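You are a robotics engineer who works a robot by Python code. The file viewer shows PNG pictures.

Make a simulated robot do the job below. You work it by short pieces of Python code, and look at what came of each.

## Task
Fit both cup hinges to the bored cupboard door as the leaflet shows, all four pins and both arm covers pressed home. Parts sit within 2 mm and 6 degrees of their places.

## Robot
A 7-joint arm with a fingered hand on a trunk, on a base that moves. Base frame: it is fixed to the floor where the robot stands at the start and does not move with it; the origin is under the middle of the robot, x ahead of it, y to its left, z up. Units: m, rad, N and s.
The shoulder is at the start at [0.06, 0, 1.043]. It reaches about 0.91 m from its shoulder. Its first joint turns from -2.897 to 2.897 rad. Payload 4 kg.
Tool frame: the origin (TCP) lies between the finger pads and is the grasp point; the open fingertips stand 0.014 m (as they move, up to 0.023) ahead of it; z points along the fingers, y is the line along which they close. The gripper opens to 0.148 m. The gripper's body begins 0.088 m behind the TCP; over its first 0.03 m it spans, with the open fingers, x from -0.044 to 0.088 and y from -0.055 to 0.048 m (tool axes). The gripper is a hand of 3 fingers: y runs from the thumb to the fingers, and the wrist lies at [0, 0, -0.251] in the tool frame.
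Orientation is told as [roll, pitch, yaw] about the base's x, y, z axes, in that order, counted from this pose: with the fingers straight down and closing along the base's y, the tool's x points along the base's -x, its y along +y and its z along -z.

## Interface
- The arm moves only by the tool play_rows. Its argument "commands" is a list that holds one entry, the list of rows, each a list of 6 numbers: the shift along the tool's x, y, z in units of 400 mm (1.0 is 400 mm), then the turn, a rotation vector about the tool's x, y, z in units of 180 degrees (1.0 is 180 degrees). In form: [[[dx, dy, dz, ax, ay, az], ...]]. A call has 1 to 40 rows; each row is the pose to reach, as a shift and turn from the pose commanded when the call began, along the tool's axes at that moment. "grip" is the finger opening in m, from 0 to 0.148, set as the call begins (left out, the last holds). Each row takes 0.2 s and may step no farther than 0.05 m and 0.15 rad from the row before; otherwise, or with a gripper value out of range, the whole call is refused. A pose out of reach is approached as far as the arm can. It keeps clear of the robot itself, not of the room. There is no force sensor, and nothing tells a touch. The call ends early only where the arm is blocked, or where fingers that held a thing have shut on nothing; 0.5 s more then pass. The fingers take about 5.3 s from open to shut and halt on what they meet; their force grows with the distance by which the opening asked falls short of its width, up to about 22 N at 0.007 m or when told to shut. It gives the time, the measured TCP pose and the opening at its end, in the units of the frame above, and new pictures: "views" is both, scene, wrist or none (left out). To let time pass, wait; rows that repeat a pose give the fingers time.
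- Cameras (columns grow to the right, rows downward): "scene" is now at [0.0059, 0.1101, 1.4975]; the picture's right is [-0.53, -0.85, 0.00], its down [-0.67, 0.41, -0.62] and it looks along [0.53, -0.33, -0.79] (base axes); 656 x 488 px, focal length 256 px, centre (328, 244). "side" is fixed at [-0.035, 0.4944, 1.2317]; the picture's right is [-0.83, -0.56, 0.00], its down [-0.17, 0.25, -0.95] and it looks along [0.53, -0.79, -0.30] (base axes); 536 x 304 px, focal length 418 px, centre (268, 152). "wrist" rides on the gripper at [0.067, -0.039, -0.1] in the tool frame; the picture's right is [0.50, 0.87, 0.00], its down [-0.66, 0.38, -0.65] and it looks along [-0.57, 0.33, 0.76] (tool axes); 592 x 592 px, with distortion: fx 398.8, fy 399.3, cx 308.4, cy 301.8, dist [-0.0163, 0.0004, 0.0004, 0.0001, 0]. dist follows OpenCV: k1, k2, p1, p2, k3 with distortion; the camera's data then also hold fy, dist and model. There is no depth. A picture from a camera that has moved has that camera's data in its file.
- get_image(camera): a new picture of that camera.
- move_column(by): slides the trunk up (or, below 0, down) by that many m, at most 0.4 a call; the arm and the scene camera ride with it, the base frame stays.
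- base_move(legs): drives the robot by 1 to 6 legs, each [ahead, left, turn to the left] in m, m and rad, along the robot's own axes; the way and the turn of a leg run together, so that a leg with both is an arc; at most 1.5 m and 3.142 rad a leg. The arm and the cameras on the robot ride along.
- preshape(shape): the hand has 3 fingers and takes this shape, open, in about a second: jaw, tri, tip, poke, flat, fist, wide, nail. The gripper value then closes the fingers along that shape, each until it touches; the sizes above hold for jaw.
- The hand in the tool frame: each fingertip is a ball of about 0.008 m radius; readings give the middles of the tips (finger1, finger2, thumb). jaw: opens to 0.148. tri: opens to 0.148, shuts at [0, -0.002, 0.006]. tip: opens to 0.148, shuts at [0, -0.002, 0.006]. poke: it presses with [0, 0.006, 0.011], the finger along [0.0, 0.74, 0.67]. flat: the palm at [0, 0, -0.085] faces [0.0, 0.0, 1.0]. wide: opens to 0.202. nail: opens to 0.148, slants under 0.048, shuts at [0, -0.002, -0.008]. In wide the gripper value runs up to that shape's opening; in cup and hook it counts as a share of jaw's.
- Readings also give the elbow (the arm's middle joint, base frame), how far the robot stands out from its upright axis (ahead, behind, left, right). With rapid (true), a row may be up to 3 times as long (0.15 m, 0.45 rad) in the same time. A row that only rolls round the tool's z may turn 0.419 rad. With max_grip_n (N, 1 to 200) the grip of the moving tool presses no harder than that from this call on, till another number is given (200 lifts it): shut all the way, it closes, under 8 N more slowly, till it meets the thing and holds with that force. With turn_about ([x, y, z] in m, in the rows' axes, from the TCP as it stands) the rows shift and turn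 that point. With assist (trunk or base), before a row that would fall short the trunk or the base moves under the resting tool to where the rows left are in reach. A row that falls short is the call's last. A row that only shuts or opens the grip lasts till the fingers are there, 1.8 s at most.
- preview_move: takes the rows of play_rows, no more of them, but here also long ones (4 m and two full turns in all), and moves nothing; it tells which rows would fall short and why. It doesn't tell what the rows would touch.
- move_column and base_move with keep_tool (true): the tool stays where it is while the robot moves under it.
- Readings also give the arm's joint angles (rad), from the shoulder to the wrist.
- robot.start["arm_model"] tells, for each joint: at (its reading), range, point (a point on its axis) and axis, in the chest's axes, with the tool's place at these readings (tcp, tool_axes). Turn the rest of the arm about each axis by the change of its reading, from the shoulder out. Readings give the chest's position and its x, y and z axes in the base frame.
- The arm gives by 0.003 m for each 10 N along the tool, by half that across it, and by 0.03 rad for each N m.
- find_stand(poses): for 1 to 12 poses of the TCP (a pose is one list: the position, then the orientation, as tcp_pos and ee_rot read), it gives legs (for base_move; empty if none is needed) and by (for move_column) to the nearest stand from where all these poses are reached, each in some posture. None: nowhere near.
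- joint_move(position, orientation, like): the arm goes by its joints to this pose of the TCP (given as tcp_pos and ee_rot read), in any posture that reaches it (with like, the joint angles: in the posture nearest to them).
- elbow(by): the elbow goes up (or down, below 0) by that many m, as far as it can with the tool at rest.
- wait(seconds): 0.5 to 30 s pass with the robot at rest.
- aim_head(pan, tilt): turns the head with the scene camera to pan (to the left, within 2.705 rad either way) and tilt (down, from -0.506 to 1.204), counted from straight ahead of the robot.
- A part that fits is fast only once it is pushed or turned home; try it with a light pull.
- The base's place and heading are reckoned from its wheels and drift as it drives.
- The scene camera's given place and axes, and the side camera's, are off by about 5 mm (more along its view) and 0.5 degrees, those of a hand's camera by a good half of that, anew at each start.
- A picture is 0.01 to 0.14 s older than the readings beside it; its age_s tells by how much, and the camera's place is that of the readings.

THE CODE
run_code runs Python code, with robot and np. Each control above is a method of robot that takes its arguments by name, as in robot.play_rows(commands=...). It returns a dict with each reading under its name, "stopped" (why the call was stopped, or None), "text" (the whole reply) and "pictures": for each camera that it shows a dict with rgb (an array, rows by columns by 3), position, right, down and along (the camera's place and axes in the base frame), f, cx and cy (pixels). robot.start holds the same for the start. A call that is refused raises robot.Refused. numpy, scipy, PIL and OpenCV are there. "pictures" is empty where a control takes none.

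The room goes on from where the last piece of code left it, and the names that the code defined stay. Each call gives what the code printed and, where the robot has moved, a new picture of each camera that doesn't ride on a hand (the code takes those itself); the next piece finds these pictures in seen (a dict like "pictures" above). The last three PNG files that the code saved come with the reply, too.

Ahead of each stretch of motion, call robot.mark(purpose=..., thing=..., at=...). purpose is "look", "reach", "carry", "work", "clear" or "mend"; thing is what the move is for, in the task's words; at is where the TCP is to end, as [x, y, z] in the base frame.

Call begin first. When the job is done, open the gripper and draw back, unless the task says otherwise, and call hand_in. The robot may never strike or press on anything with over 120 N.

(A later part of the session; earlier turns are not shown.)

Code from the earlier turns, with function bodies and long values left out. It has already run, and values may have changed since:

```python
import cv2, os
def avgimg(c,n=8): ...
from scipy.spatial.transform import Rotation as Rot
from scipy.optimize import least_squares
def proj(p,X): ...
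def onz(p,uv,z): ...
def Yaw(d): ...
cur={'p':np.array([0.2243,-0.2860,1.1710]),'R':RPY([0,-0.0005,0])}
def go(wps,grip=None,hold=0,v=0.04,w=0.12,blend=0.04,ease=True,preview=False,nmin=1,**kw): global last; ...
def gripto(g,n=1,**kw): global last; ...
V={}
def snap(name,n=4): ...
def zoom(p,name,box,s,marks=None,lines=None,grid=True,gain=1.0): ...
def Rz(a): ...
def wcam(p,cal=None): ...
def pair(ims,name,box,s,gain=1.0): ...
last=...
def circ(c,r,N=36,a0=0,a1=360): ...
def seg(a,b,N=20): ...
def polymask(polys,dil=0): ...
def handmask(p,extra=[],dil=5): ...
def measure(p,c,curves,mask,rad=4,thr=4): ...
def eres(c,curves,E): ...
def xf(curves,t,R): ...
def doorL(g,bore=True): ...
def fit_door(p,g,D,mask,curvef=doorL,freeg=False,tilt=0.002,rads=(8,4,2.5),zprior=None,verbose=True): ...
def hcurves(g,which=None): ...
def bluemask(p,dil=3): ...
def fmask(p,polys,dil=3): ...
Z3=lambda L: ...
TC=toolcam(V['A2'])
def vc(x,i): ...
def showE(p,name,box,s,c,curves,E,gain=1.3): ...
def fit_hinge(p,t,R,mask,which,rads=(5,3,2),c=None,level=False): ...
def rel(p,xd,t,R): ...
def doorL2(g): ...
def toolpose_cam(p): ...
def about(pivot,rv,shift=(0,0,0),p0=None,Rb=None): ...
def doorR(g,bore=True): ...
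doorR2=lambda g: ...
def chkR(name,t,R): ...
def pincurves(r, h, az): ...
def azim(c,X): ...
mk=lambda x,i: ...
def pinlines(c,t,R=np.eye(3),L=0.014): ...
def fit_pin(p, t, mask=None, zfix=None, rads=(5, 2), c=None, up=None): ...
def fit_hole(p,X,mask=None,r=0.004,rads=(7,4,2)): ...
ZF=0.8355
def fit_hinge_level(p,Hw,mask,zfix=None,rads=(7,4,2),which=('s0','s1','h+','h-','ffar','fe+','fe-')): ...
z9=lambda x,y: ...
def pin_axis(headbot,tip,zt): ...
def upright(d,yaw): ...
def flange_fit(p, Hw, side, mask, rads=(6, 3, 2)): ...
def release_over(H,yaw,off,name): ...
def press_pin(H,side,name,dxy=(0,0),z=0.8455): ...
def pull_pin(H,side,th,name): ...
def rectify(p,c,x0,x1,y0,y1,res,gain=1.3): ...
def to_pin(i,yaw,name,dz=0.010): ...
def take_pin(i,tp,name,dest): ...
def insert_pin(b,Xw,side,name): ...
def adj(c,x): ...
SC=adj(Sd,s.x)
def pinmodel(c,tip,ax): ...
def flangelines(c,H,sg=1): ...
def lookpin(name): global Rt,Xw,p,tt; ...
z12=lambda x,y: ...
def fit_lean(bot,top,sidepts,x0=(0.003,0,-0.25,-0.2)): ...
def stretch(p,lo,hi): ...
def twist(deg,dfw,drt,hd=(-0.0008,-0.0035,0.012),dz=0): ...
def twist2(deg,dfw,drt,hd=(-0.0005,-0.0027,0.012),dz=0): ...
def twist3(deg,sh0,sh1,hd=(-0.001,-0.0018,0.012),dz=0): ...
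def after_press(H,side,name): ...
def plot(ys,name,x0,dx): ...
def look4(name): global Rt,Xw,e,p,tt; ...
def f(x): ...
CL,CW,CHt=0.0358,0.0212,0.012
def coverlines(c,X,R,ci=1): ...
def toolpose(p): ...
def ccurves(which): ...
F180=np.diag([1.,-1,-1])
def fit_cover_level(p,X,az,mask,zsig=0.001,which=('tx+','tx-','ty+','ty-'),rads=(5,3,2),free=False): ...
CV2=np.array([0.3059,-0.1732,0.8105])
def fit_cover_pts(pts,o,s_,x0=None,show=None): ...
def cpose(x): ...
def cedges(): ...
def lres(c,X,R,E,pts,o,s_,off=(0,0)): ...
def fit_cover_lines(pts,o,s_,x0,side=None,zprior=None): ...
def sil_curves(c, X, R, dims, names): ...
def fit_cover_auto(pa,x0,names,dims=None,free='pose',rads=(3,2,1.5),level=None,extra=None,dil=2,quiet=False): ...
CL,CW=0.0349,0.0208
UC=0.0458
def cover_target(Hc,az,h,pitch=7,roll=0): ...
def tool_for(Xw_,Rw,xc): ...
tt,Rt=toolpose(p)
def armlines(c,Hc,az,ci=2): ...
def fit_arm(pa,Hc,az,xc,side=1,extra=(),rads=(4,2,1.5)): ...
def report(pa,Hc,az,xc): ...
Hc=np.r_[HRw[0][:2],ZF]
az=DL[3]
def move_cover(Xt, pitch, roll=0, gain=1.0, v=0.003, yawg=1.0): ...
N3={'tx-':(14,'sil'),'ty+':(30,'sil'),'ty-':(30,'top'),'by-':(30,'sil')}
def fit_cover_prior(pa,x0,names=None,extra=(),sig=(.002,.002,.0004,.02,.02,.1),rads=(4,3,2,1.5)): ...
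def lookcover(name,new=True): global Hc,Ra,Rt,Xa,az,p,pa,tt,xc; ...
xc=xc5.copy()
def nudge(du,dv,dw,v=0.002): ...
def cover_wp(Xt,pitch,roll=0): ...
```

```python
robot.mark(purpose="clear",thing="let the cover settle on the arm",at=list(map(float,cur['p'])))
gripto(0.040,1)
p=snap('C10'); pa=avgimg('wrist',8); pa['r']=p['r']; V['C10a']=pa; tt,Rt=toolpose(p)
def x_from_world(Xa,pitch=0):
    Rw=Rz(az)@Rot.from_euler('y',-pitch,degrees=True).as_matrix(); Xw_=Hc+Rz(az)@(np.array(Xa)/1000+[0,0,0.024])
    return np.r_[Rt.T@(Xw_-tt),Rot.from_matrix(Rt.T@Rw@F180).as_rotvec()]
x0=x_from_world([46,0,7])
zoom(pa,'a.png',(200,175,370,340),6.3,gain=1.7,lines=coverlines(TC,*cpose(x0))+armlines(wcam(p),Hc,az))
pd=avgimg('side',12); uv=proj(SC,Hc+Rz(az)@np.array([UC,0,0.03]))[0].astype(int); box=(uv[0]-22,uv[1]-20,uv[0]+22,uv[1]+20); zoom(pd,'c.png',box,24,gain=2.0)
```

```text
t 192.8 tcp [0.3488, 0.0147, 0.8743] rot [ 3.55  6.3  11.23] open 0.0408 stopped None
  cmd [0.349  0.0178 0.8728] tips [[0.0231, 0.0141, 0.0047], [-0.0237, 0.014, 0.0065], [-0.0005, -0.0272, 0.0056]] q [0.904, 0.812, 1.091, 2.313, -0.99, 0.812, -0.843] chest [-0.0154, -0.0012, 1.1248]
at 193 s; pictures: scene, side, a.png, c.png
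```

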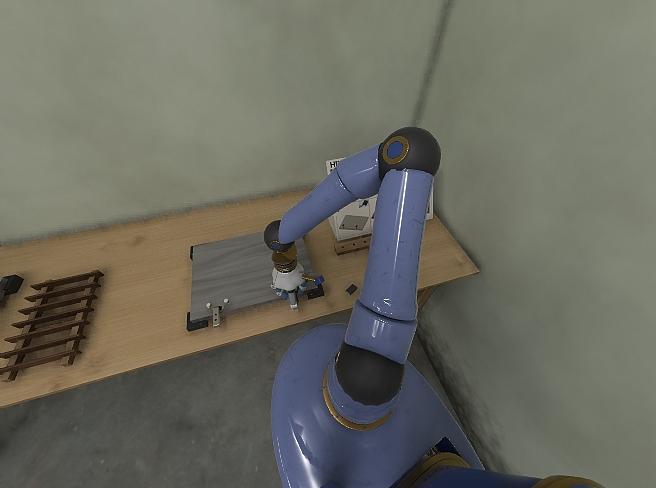

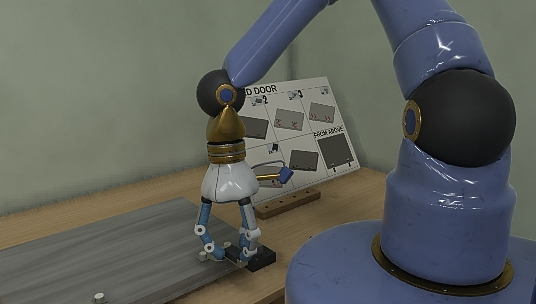

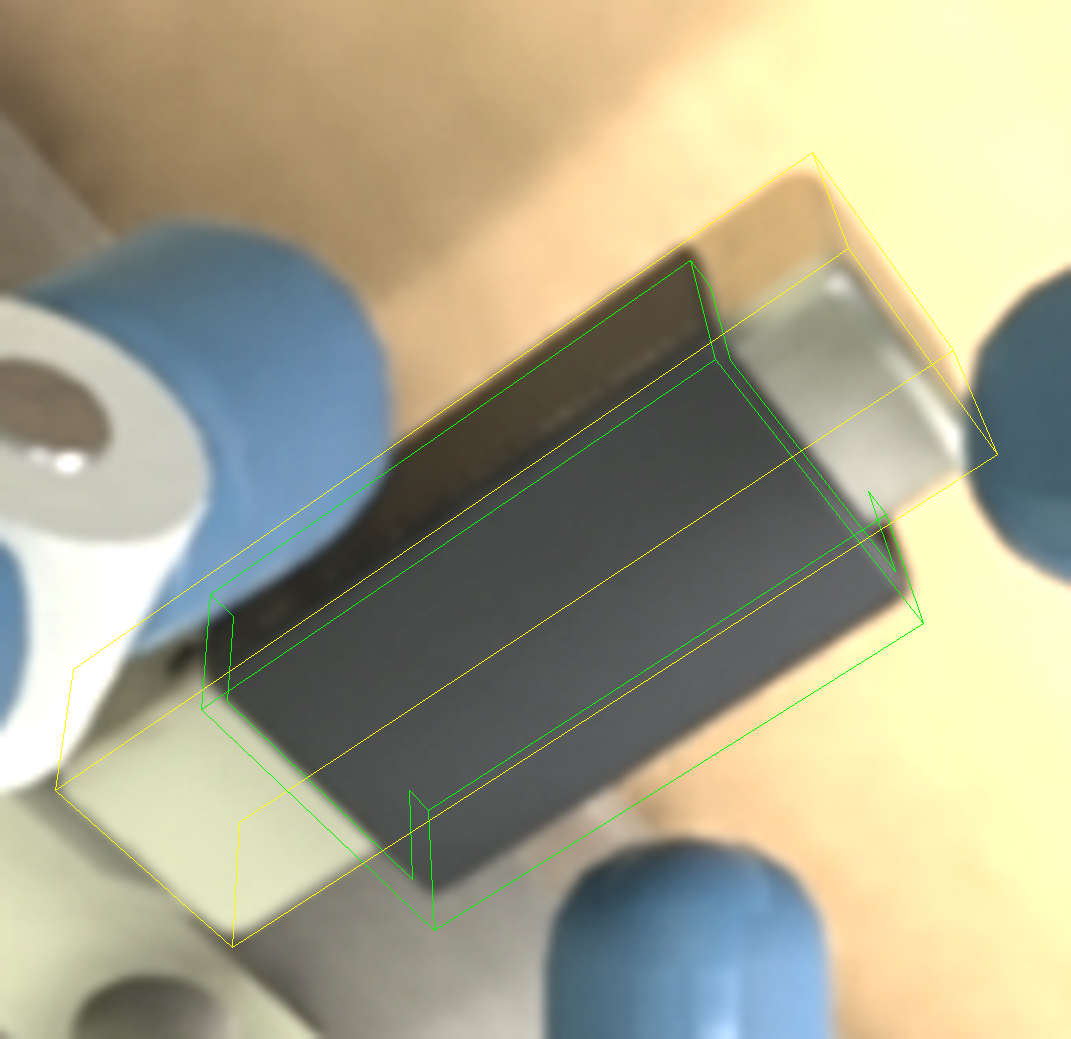

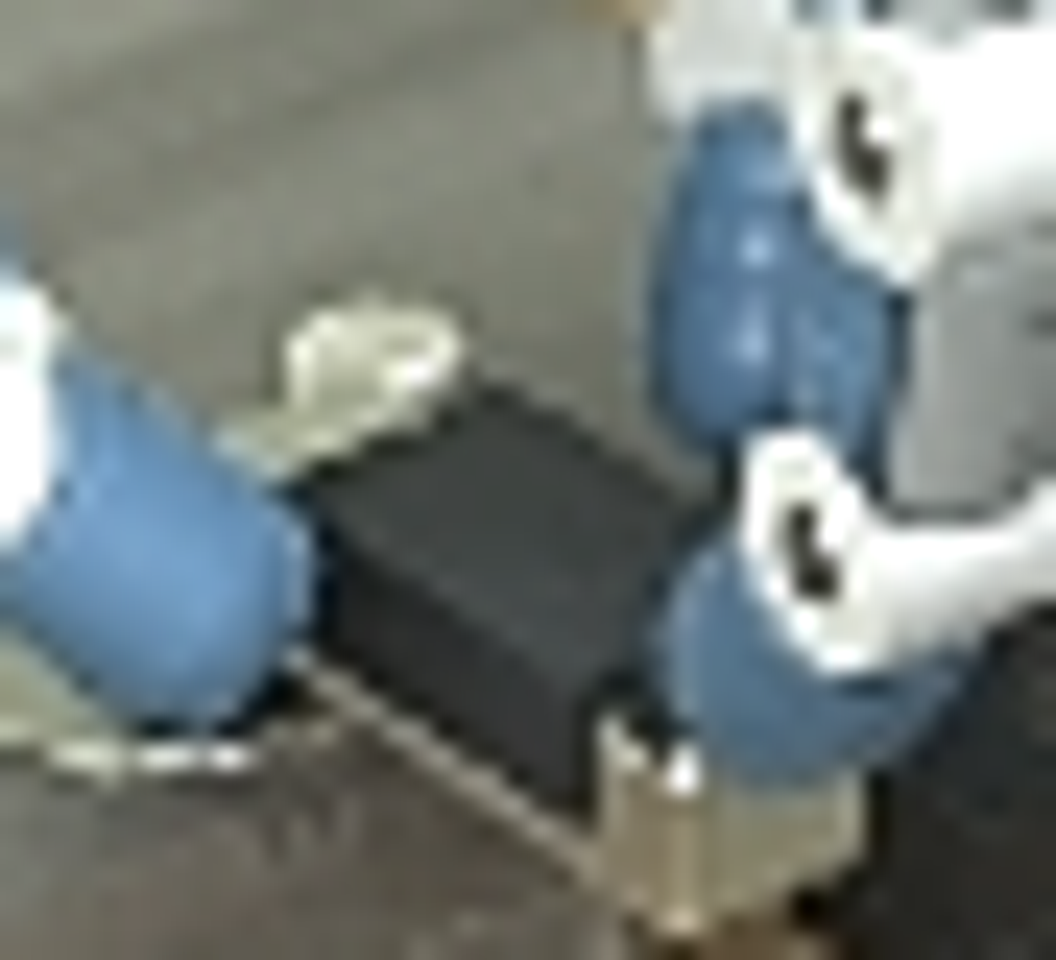

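```python
def fit_seated(pa,x0=(46,0,4.5,0,0,0),extra=(),show='a.png'):
    global Hc,az
    tt,Rt=toolpose(pa); c=wcam(pa)
    def xc_of(y):
        Rw=Rz(az)@Rot.from_euler('zyx',[y[3],-y[4],y[5]],degrees=True).as_matrix(); Xw_=Hc+Rz(az)@(np.array(y[:3])/1000+[0,0,0.024])
        return np.r_[Rt.T@(Xw_-tt),Rot.from_matrix(Rt.T@Rw@F180).as_rotvec()]
    y=np.array(x0,float)
    # the arm from its own top outline (rounded edges) and near bottom edge
    hull=cv2.convexHull(np.vstack([l for l,_ in coverlines(TC,*cpose(xc_of(y)))]).astype(np.float32))[:,0]; mask=fmask(pa,[hull]+list(extra),3)
    C={'ab':seg([.025,.0078,.0112],[.069,.0078,.0112],40),'ae':seg([.0713,.006,.0112],[.0713,-.006,.0112],10),'af':seg([.0165,-.0078,.0238],[.069,-.0078,.0238],50),'a0':seg([.0147,.006,.0238],[.0147,-.006,.0238],10)}
    mk=lambda x:xf(C,np.r_[x[:2],ZF],Rz(x[2])); x=np.r_[Hc[:2],az]
    for rad in(3,2,1.2):
        E=measure(pa,c,mk(x),mask,rad,thr=1.2); x=least_squares(lambda x:np.r_[eres(c,mk(x),E)/0.3,(x[2]-az)/0.01],x,loss='soft_l1',x_scale=[1e-3,1e-3,.02]).x
    Hc=np.r_[x[:2],ZF]; az=x[2]; Ea=[e[0][e[2]] for e in E.values()]
    print('hinge',x[:2],np.degrees(az).round(2),{k:(int(E[k][2].sum()),float(np.median(eres(c,{k:mk(x)[k]},E)).round(2)) if E[k][2].any() else 0) for k in E})
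    mask=fmask(pa,list(extra),2); NN=dict(N3,**{'v+':(8,'sil'),'v-i':(5,'sil')}); mk=lambda y:sil_curves(TC,*cpose(xc_of(y)),[CL,CW,CHt],NN)
    for rad in(4,3,2,1.5):
        E=measure(pa,TC,mk(y),mask,rad,thr=1.5)
        def f(y):
            r=eres(TC,mk(y),E)/0.6; return np.r_[r/np.sqrt(np.sqrt(1+r*r)),y[1]/0.1,y[3]/0.7,y[4]/1.5,y[5]/1.5]
        y=least_squares(f,y).x
    print('cover u,v,w',y[:3],'yaw,pitch,roll',y[3:],{k:(int(E[k][2].sum()),float(np.median(eres(TC,{k:mk(y)[k]},E)).round(2)) if E[k][2].any() else 0) for k in E},'in tool',xc_of(y)[:3]*1000)
    m=proj(TC,xc_of(y)[:3])[0].astype(int)
    if show: zoom(pa,show,(m[0]-90,m[1]-85,m[0]+80,m[1]+80),6.3,gain=1.5,lines=coverlines(TC,*cpose(xc_of(y)))+armlines(c,Hc,az),marks=np.vstack(Ea+[e[0][e[2]] for e in E.values()]))
    return y,xc_of(y)
y,xs=fit_seated(pa)
pdC10=pd
Hs=np.r_[0.4000,0.0032,ZF]; azs=np.radians(165.56)
zoom(pd,'b.png',box,24,gain=2.0,lines=coverlines(SC,Hs+Rz(azs)@(y[:3]/1000+[0,0,.024]),Rz(azs))+armlines(SC,Hs,azs))
```

```text
hinge [0.3994 0.0022] 165.81 {'ab': (5, 0.09), 'ae': (10, -0.07), 'af': (12, -0.0), 'a0': (10, 0.14)}
cover u,v,w [46.2506  0.1099  4.6894] yaw,pitch,roll [ 0.2283  0.1182 -0.6921] {'tx-': (14, -0.23), 'ty+': (30, -0.02), 'ty-': (27, -0.08), 'by-': (18, -0.02), 'v+': (8, -0.57), 'v-i': (5, 0.05)} in tool [-6.2777 -4.9181  7.0262]
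at 193 s; pictures: a.png, b.png
```

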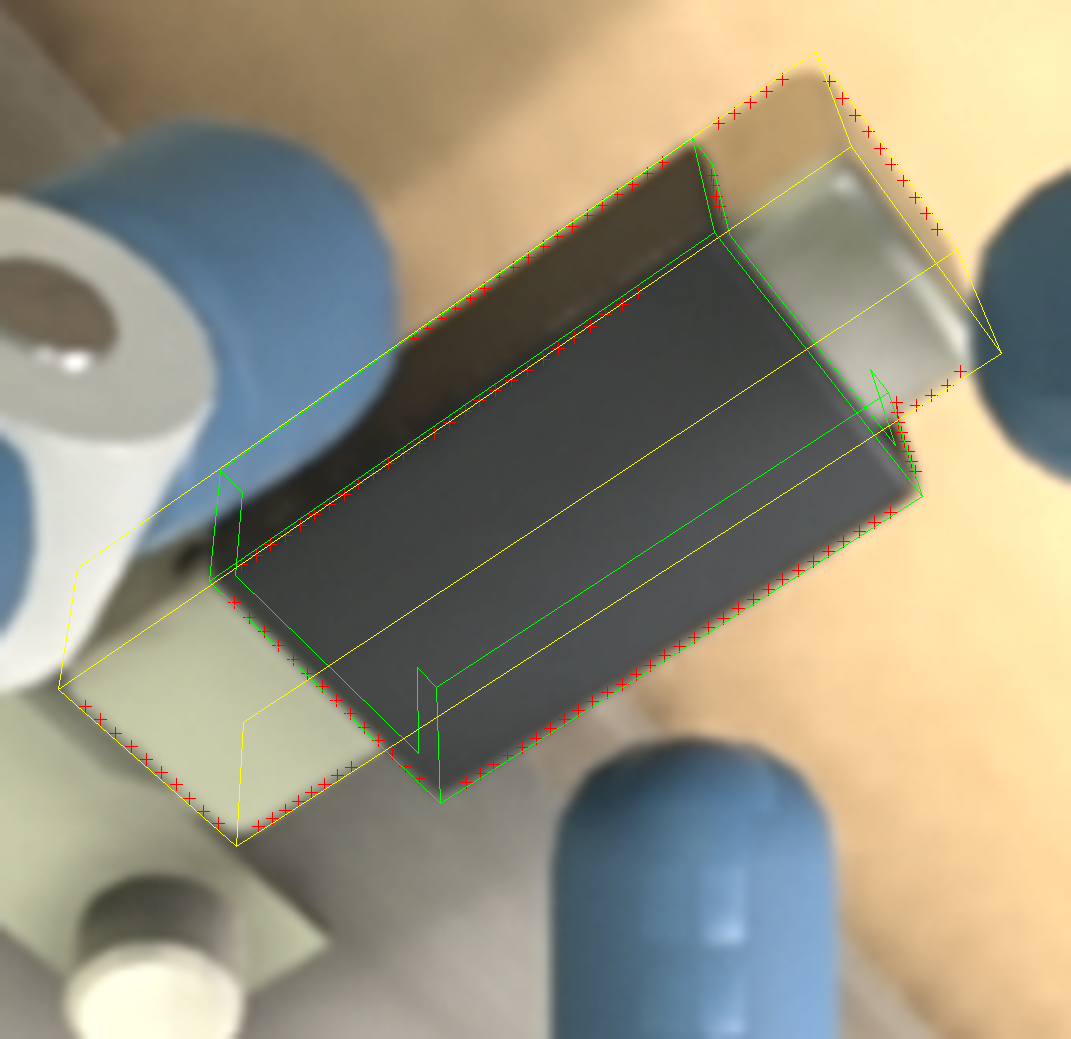

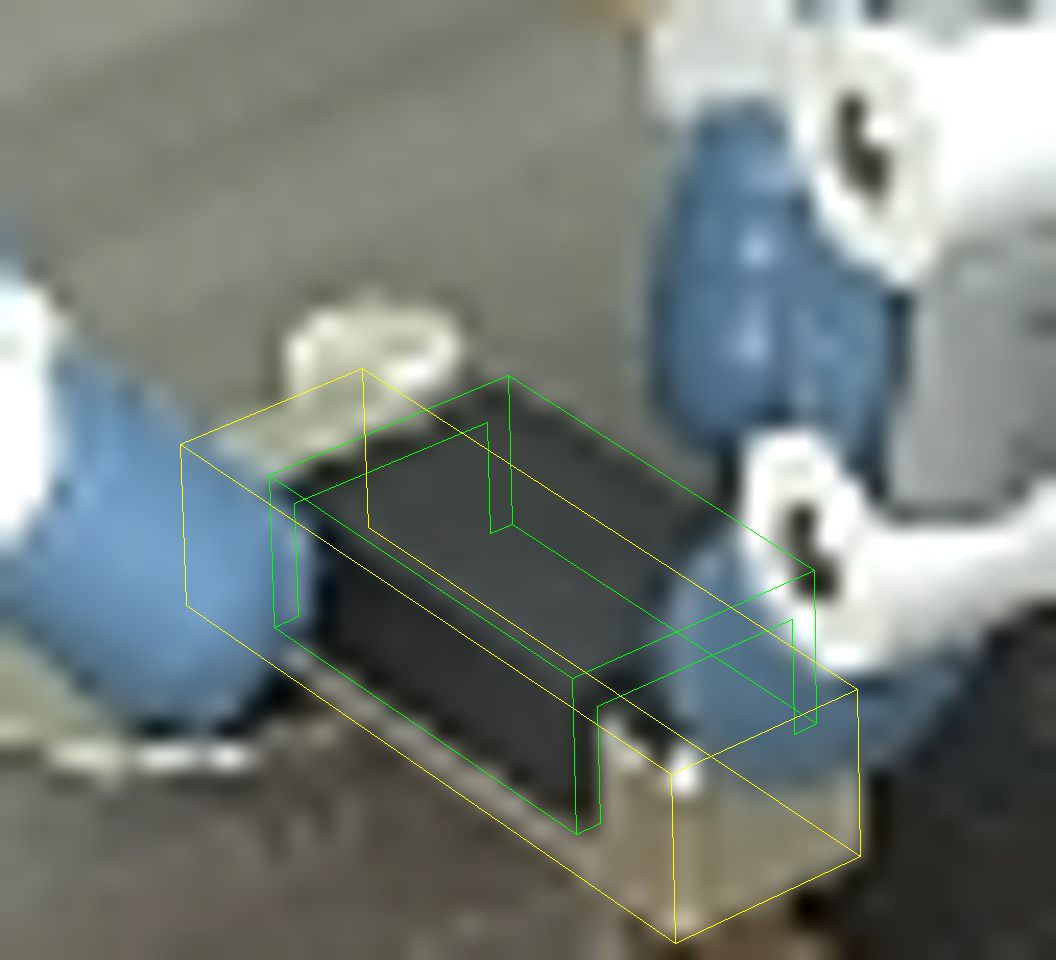

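```python
Cc=Hc+Rz(az)@np.array([0.0462,0,0.027])
robot.mark(purpose="work",thing="press the first arm cover home",at=list(map(float,Cc+[0,0,0.014])))
q=Cc[:2]+[0.0007,0.0006]
go([(cur['p']+[0,0,0.009],cur['R']),(np.r_[q,0.8845],Yaw(15))],v=0.008,w=0.08,ease=False,blend=0.004)
gripto(0.0,1,max_grip_n=200)
go([(np.r_[q,0.8693],Yaw(15))],v=0.004,ease=False)
p=snap('C11'); pa=avgimg('wrist',8); pa['r']=p['r']; V['C11a']=pa; tt,Rt=toolpose(p); print('tcp over arm top',(tt[2]-ZF-0.024)*1000,'short',(tt-cur['p'])*1000)
zoom(pa,'a.png',(215,170,395,340),6,gain=1.6,lines=coverlines(TC,*cpose(x_from_world([46.2,0,3])))+armlines(wcam(p),Hc,az))
pd=avgimg('side',12); zoom(pd,'b.png',box,24,gain=2.0,lines=coverlines(SC,Hs+Rz(azs)@(y[:3]/1000+[0,0,.024]),Rz(azs))+armlines(SC,Hs,azs))
```

```text
t 193.8 tcp [0.3545, 0.0128, 0.8863] rot [-0.17  0.06 15.07] open 0.0412 stopped None
  cmd [0.3553 0.0141 0.8845] tips [[0.0239, 0.0139, 0.0053], [-0.0238, 0.0139, 0.0057], [-0.0005, -0.0272, 0.0056]] q [0.916, 0.71, 1.112, 2.388, -1.086, 0.724, -0.798] chest [-0.0154, -0.0011, 1.1248]
t 196.1 tcp [0.3544, 0.0124, 0.886] rot [-0.17  0.17 15.07] open 0.0 stopped None
  cmd [0.3553 0.0141 0.8845] tips [[0.0062, 0.0038, 0.0074], [-0.0057, 0.0046, 0.0065], [-0.0002, -0.0065, 0.0071]] q [0.916, 0.71, 1.112, 2.388, -1.086, 0.724, -0.799] chest [-0.0154, -0.0012, 1.1248]
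t 197.5 tcp [0.3554, 0.0134, 0.8787] rot [-0.29 -0.23 15.07] open 0.0 stopped None
  cmd [0.3553 0.0141 0.8693] tips [[0.0068, 0.0041, 0.0045], [-0.0049, 0.0034, 0.0063], [0.0, -0.0047, 0.0064]] q [0.887, 0.721, 1.075, 2.389, -1.126, 0.702, -0.768] chest [-0.0157, -0.0011, 1.124]
tcp over arm top 17.004542671742026 short [1.6204 0.3199 7.2045]
at 197 s; pictures: scene, side, a.png, b.png
```

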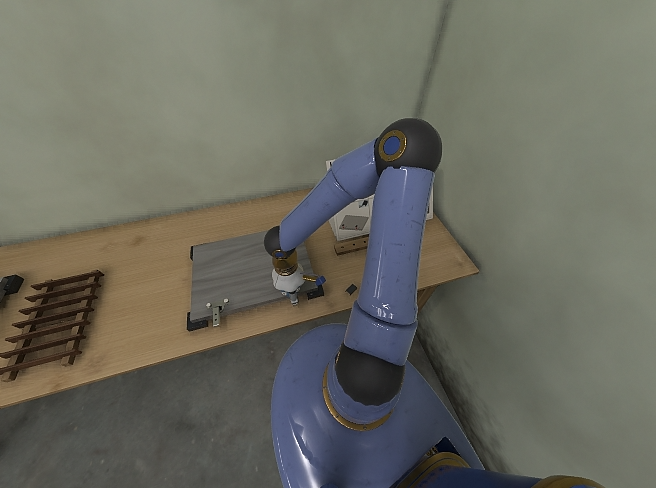

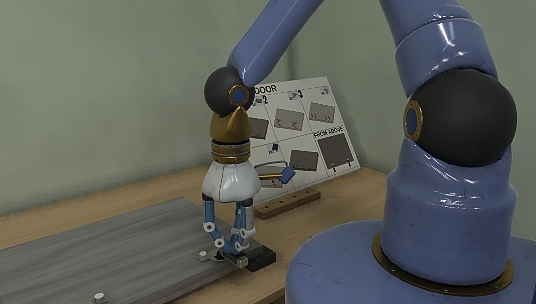

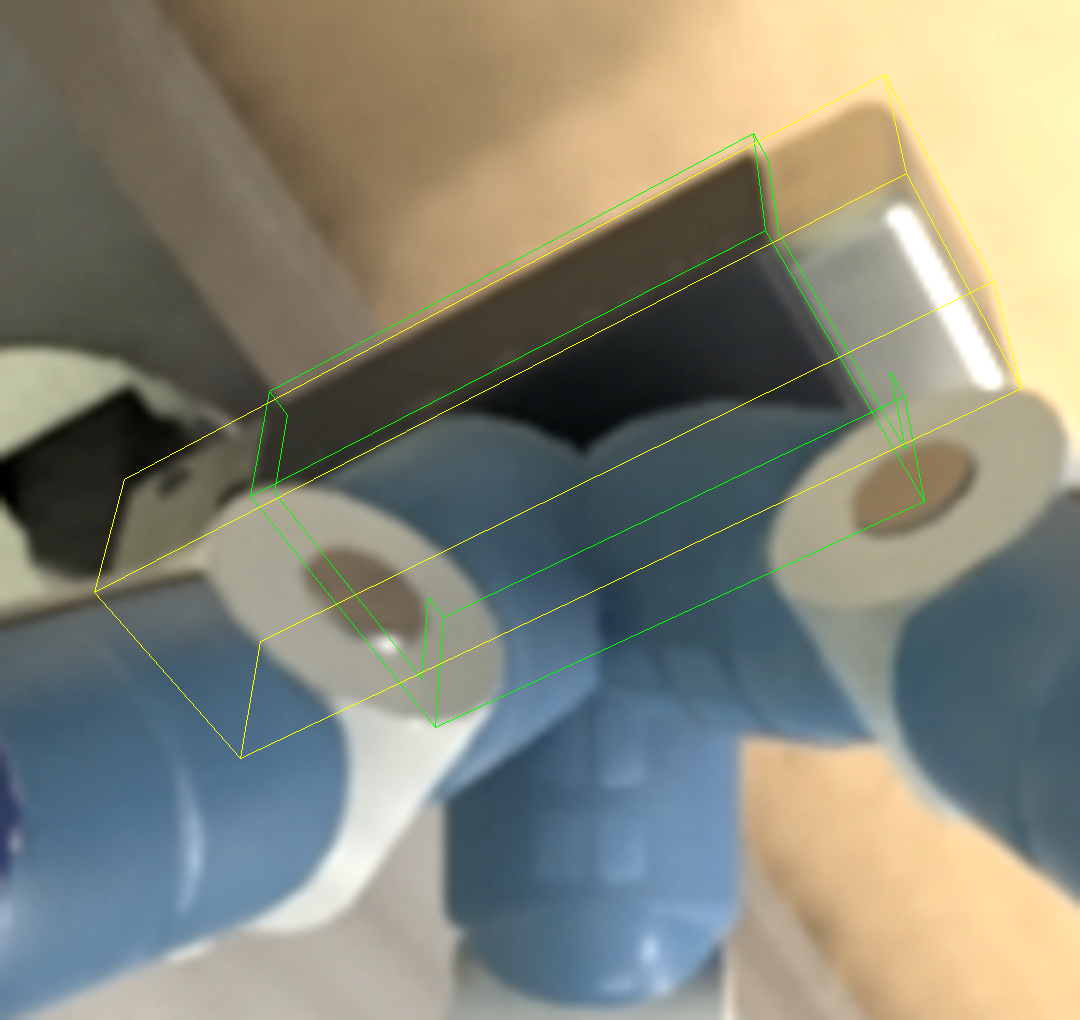

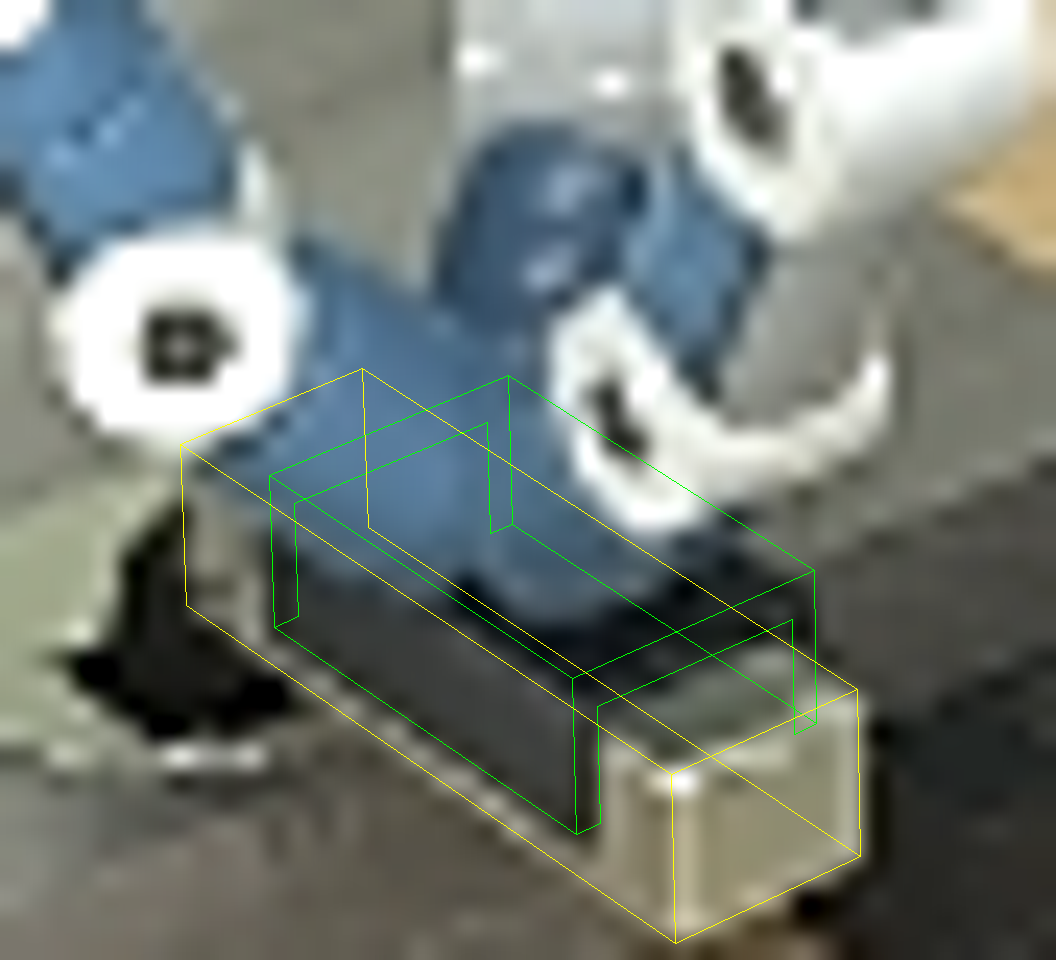

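```python
q2=(Hc+Rz(az)@np.array([0.0565,0,0]))[:2]+[0.0003,0.0003]
robot.mark(purpose="work",thing="light pull on the first arm cover",at=[float(q2[0]),float(q2[1]),0.870])
go([(np.r_[q,0.8815],Yaw(15))],v=0.007,ease=False)
if last['stopped']:
    p=snap('tmp'); cur['p'],cur['R']=toolpose(p)
go([(np.r_[q2,0.8815],Yaw(15.7))],v=0.0016,ease=False,grip=0.044)
p=snap('C12'); pa=avgimg('wrist',8); pa['r']=p['r']; V['C12a']=pa; tt,Rt=toolpose(p)
y,xs=fit_seated(pa,(46.2,0,3,0,0,0))
for f_ in last['fingertips']: print('tip u,v,w',(Rz(az).T@(tt+Rt@np.array(f_)-Hc)-[0,0,0.024])*1000)
```

```text
t 198.4 tcp [0.356, 0.0118, 0.8818] rot [-0.06  0.06 15.01] open 0.0 stopped None
  cmd [0.3553 0.0141 0.8815] tips [[0.0062, 0.0043, 0.0062], [-0.0049, 0.0034, 0.0063], [0.0, -0.0047, 0.0064]] q [0.904, 0.714, 1.093, 2.388, -1.094, 0.716, -0.794] chest [-0.0147, 0.0001, 1.1236]
t 200.2 tcp [0.3455, 0.0154, 0.8809] rot [-0.11  0.23 15.47] open 0.0449 stopped None
  cmd [0.3449 0.0164 0.8815] tips [[0.0265, 0.0148, 0.0065], [-0.0263, 0.0151, 0.0055], [-0.0004, -0.0302, 0.0063]] q [0.916, 0.705, 1.11, 2.424, -1.115, 0.707, -0.764] chest [-0.0147, 0.0001, 1.1235]
hinge [0.3987 0.0028] 165.74 {'ab': (5, 0.2), 'ae': (10, -0.13), 'af': (12, -0.01), 'a0': (10, 0.2)}
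cover u,v,w [45.8228  0.1281  3.29  ] yaw,pitch,roll [ 0.2417 -0.1675 -0.4556] {'tx-': (14, -0.16), 'ty+': (30, 0.09), 'ty-': (26, -0.05), 'by-': (23, -0.11), 'v+': (6, -0.99), 'v-i': (5, 0.04)} in tool [-8.9455 -3.9867 17.4902]
tip u,v,w [85.9073  1.378  14.3251]
tip u,v,w [ 40.2196 -25.0948  15.192 ]
tip u,v,w [40.2177 27.089  14.5627]
at 200 s; pictures: scene, side, a.png
```

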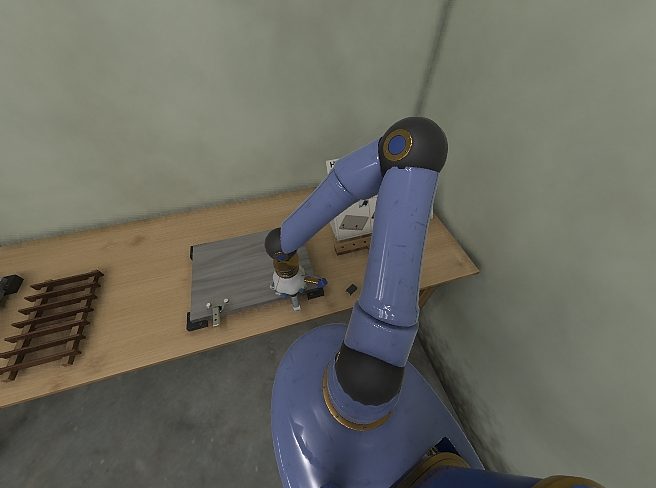

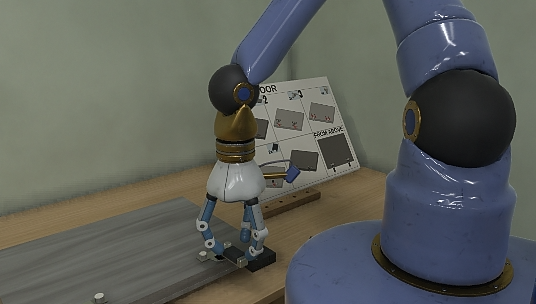

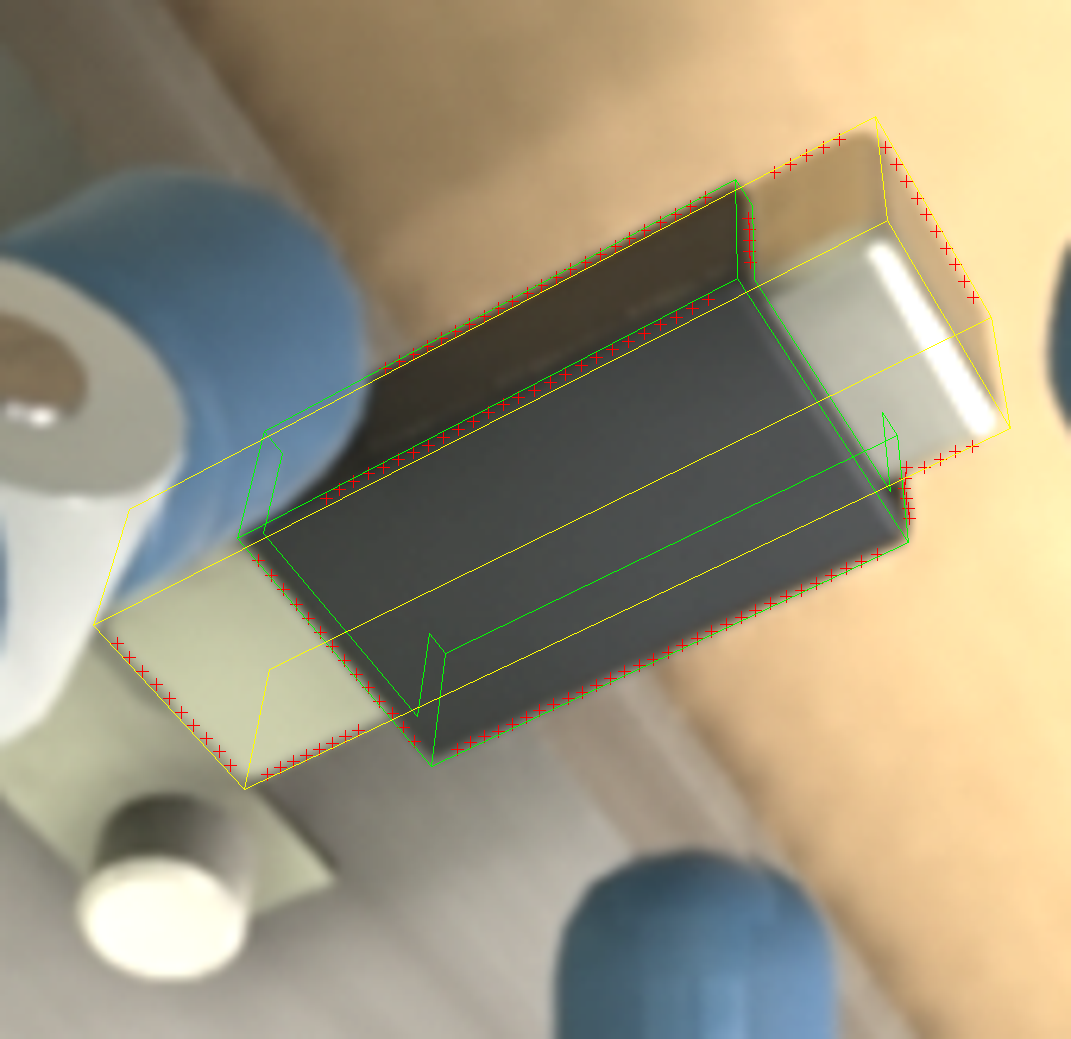

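```python
nudge(0.8,-0.8,-13.0,v=0.007)
gripto(0.0,2,max_grip_n=3)
p0=snap('C13'); t0=toolpose(p0)[0]
for f_ in last['fingertips']: print('tip u,v,w',(Rz(az).T@(t0+Rt@np.array(f_)-Hc)-[0,0,0.024])*1000)
nudge(0,0,3.0,v=0.0015)
p=snap('C14'); pa=avgimg('wrist',8); pa['r']=p['r']; V['C14a']=pa; tt,Rt=toolpose(p); print('rose',(tt-t0)*1000)
for f_ in last['fingertips']: print('tip u,v,w',(Rz(az).T@(tt+Rt@np.array(f_)-Hc)-[0,0,0.024])*1000)
pair([p0,p],'a.png',(200,180,370,350),4,1.6)
pd=avgimg('side',12); zoom(pd,'b.png',box,24,gain=2.0,lines=coverlines(SC,Hs+Rz(azs)@np.array([.046,0,.027]),Rz(azs))+armlines(SC,Hs,azs))
```

```text
t 200.9 tcp [0.3428, 0.0168, 0.8697] rot [-0.11  0.29 15.47] open 0.0448 stopped None
  cmd [0.3443 0.0173 0.8685] tips [[0.0265, 0.0148, 0.0065], [-0.0263, 0.0151, 0.0055], [-0.0004, -0.0302, 0.0063]] q [0.873, 0.726, 1.056, 2.428, -1.169, 0.681, -0.717] chest [-0.0147, 0.0002, 1.1235]
t 202.8 tcp [0.3425, 0.0167, 0.8698] rot [-0.11  0.29 15.47] open 0.0248 stopped None
  cmd [0.3443 0.0173 0.8685] tips [[0.0157, 0.0087, 0.006], [-0.017, 0.0099, 0.0051], [-0.0006, -0.0199, 0.0049]] q [0.874, 0.726, 1.058, 2.426, -1.168, 0.682, -0.719] chest [-0.0149, 0.0001, 1.1234]
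tip u,v,w [74.7962  0.0445  3.0208]
tip u,v,w [ 47.0041 -17.2319   3.836 ]
tip u,v,w [46.4483 16.7774  4.1467]
t 203.7 tcp [0.3436, 0.0157, 0.8737] rot [-0.11  0.23 15.47] open 0.0238 stopped None
  cmd [0.3443 0.0173 0.8715] tips [[0.0133, 0.0068, 0.005], [-0.0147, 0.0096, 0.0054], [-0.0003, -0.0181, 0.0041]] q [0.887, 0.716, 1.075, 2.428, -1.148, 0.688, -0.733] chest [-0.0148, 0.0002, 1.1235]
rose [-0.3284 -0.3085  4.059 ]
tip u,v,w [72.01    0.8817  8.0758]
tip u,v,w [ 49.097  -15.4514   7.6049]
tip u,v,w [47.8397 15.7385  9.0016]
at 204 s; pictures: scene, side, a.png, b.png
```

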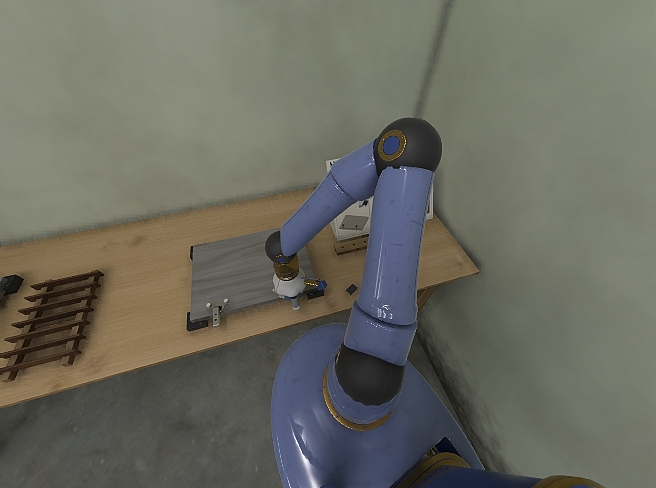

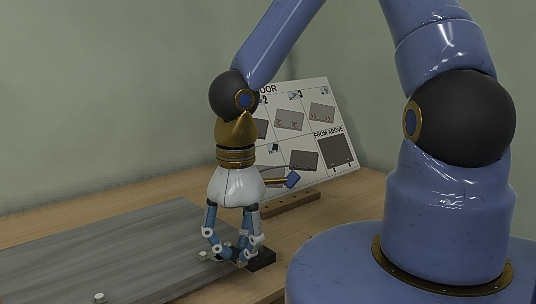

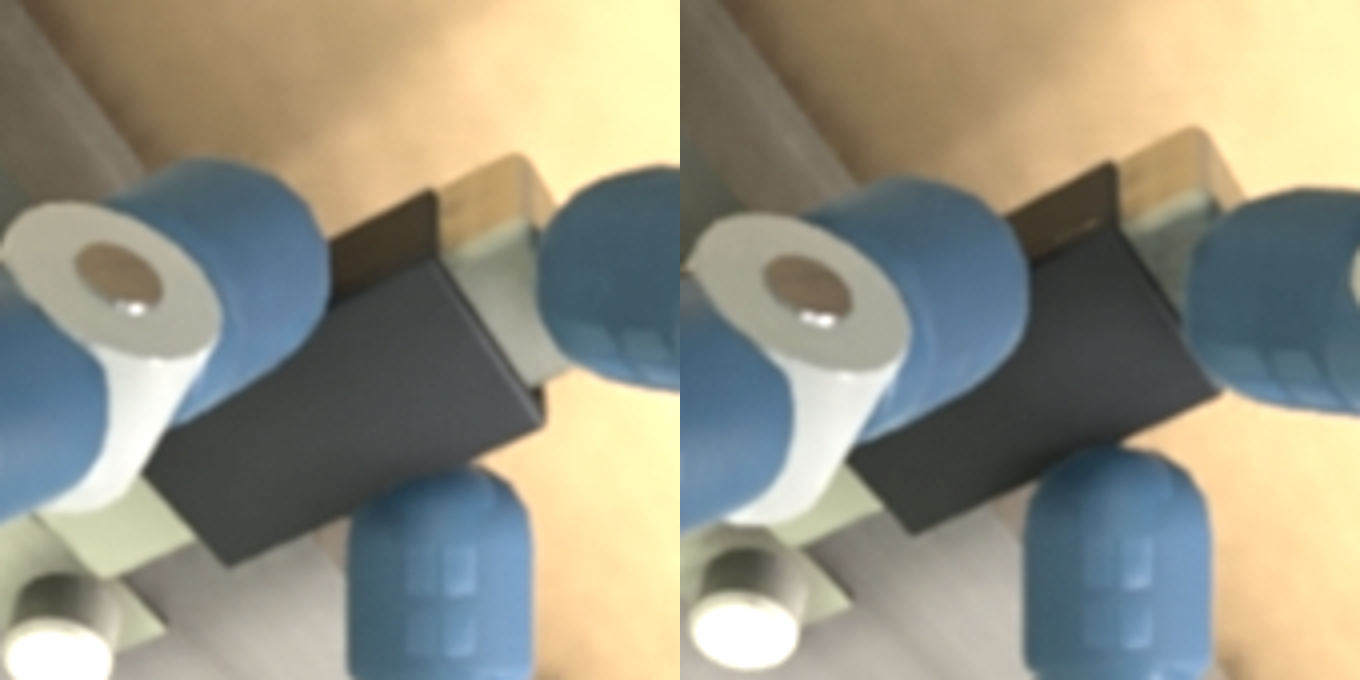

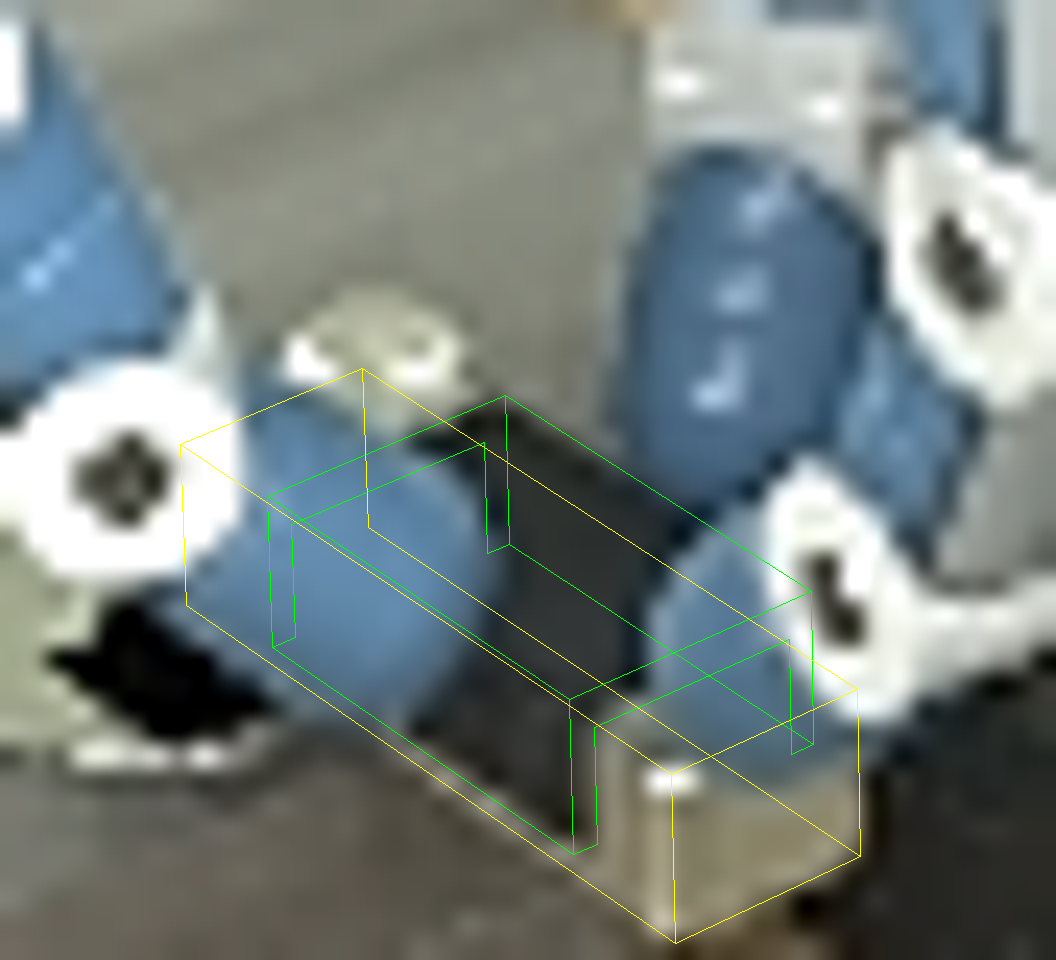

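```python
ps=seen['scene']
for uv_ in[(275,385),(285,350),(305,331),(335,323),(365,328),(400,348),(425,375)]: print(uv_,onz(ps,np.array(uv_,float),0.93),onz(ps,np.array(uv_,float),0.90))
R2=Yaw(103.6-150); ct=np.array([-0.0062,-0.0036,0.0026]); G2=CV2-R2@ct
print(G2,'camera',G2+R2@np.array([0.067,-0.039,-0.1]),'body corner',G2+R2@np.array([0.088,-0.055,-0.1]))
W2=[(cur['p']+[0,0,0.03],cur['R']),(G2+[0.004,0.02,0.085],R2),(G2+[0,0,0.022],R2)]
go(W2+[(G2,R2)],preview=True)
```

```text
(275, 385) [0.1453 0.1547 0.93  ] [0.1524 0.1567 0.9   ]
(285, 350) [0.2018 0.1025 0.93  ] [0.2116 0.1021 0.9   ]
(305, 331) [0.217  0.0389 0.93  ] [0.2275 0.0356 0.9   ]
(335, 323) [ 0.1944 -0.0372  0.93  ] [ 0.2038 -0.044   0.9   ]
(365, 328) [ 0.1429 -0.0955  0.93  ] [ 0.1499 -0.105   0.9   ]
(400, 348) [ 0.0582 -0.1384  0.93  ] [ 0.0613 -0.1499  0.9   ]
(425, 375) [-0.0174 -0.1469  0.93  ] [-0.0178 -0.1587  0.9   ]
[ 0.3042 -0.1662  0.8131] camera [ 0.2298 -0.1446  0.9131] body corner [ 0.2037 -0.1404  0.9131]
13 every row is in reach
fingertips at the last pose, as now bent (base frame): [[0.3, -0.153, 0.809], [0.321, -0.172, 0.809], [0.291, -0.18, 0.81]]
at 204 s; pictures: scene, side
```

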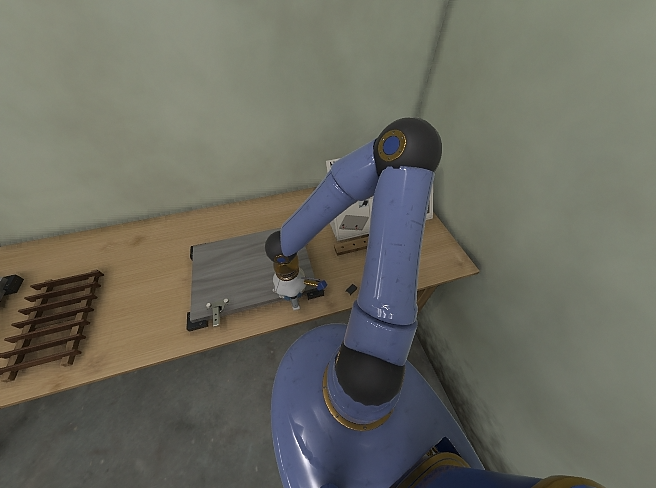

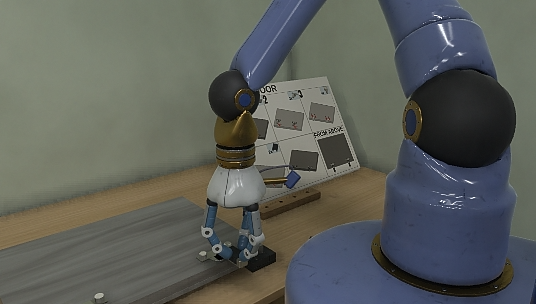

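```python
ct=np.array([-0.0052,-0.0030,0.0025]); G2=CV2-R2@ct
robot.mark(purpose="reach",thing="second arm cover on the table",at=list(map(float,G2)))
go([(cur['p']+[0,0,0.03],cur['R']),(G2+[0.004,0.02,0.085],R2),(G2+[0,0,0.021],R2)],v=0.035,blend=0.02,grip=0.040,max_grip_n=8)
p=snap('D1'); pa=avgimg('wrist',6); pa['r']=p['r']; tt,Rt=toolpose(p); print('off',(tt-cur['p'])*1000)
def fit_on_table(pa,X,azd,show='a.png'):
    tt,Rt=toolpose(pa); mask=fmask(pa,[],2); NN={'tx-':(14,'sil'),'ty+':(30,'sil'),'ty-':(30,'top'),'tx+':(14,'top')}
    xo=lambda y:np.r_[Rt.T@(np.r_[y[:2],X[2]]-tt),Rot.from_matrix(Rt.T@Rz(y[2])@F180).as_rotvec()]
    mk=lambda y:sil_curves(TC,*cpose(xo(y)),[CL,CW,CHt],NN); y=np.r_[X[:2],np.radians(azd)]
    for rad in(9,5,3,1.5):
        NN={'tx-':(14,'sil'),'ty+':(30,'sil')} if rad>4 else {'tx-':(14,'sil'),'ty+':(30,'sil'),'ty-':(30,'top')}
        E=measure(pa,TC,mk(y),mask,rad,thr=1.5); y=least_squares(lambda y:eres(TC,mk(y),E)/0.3,y,loss='soft_l1',x_scale=[1e-3,1e-3,.02]).x
    X_,R_=cpose(xo(y)); print('cover',y[:2],np.degrees(y[2]).round(2),'tool',X_*1000,'yaw in tool',np.degrees(np.arctan2(R_[1,0],R_[0,0])).round(2))
    zoom(pa,show,(190,150,410,370),4.8,gain=1.5,lines=coverlines(TC,X_,R_)); return y,X_
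y2,X_=fit_on_table(pa,CV2,103.6)
```

```text
t 206.7 tcp [0.3033, -0.1678, 0.8347] rot [  0.     0.34 -46.29] open 0.0418 stopped None
  cmd [ 0.3045 -0.1674  0.834 ] tips [[0.024, 0.0143, 0.0062], [-0.0243, 0.0142, 0.0055], [-0.0002, -0.0275, 0.0046]] q [1.215, 0.679, 0.705, 2.386, -1.134, 0.464, -0.302] chest [-0.0146, 0.0001, 1.1235]
off [-0.5105 -0.0072 -0.6996]
cover [ 0.3046 -0.1721] 104.13 tool [-3.9564 -2.8307 22.782 ] yaw in tool 29.64
at 207 s; pictures: scene, side, a.png
```

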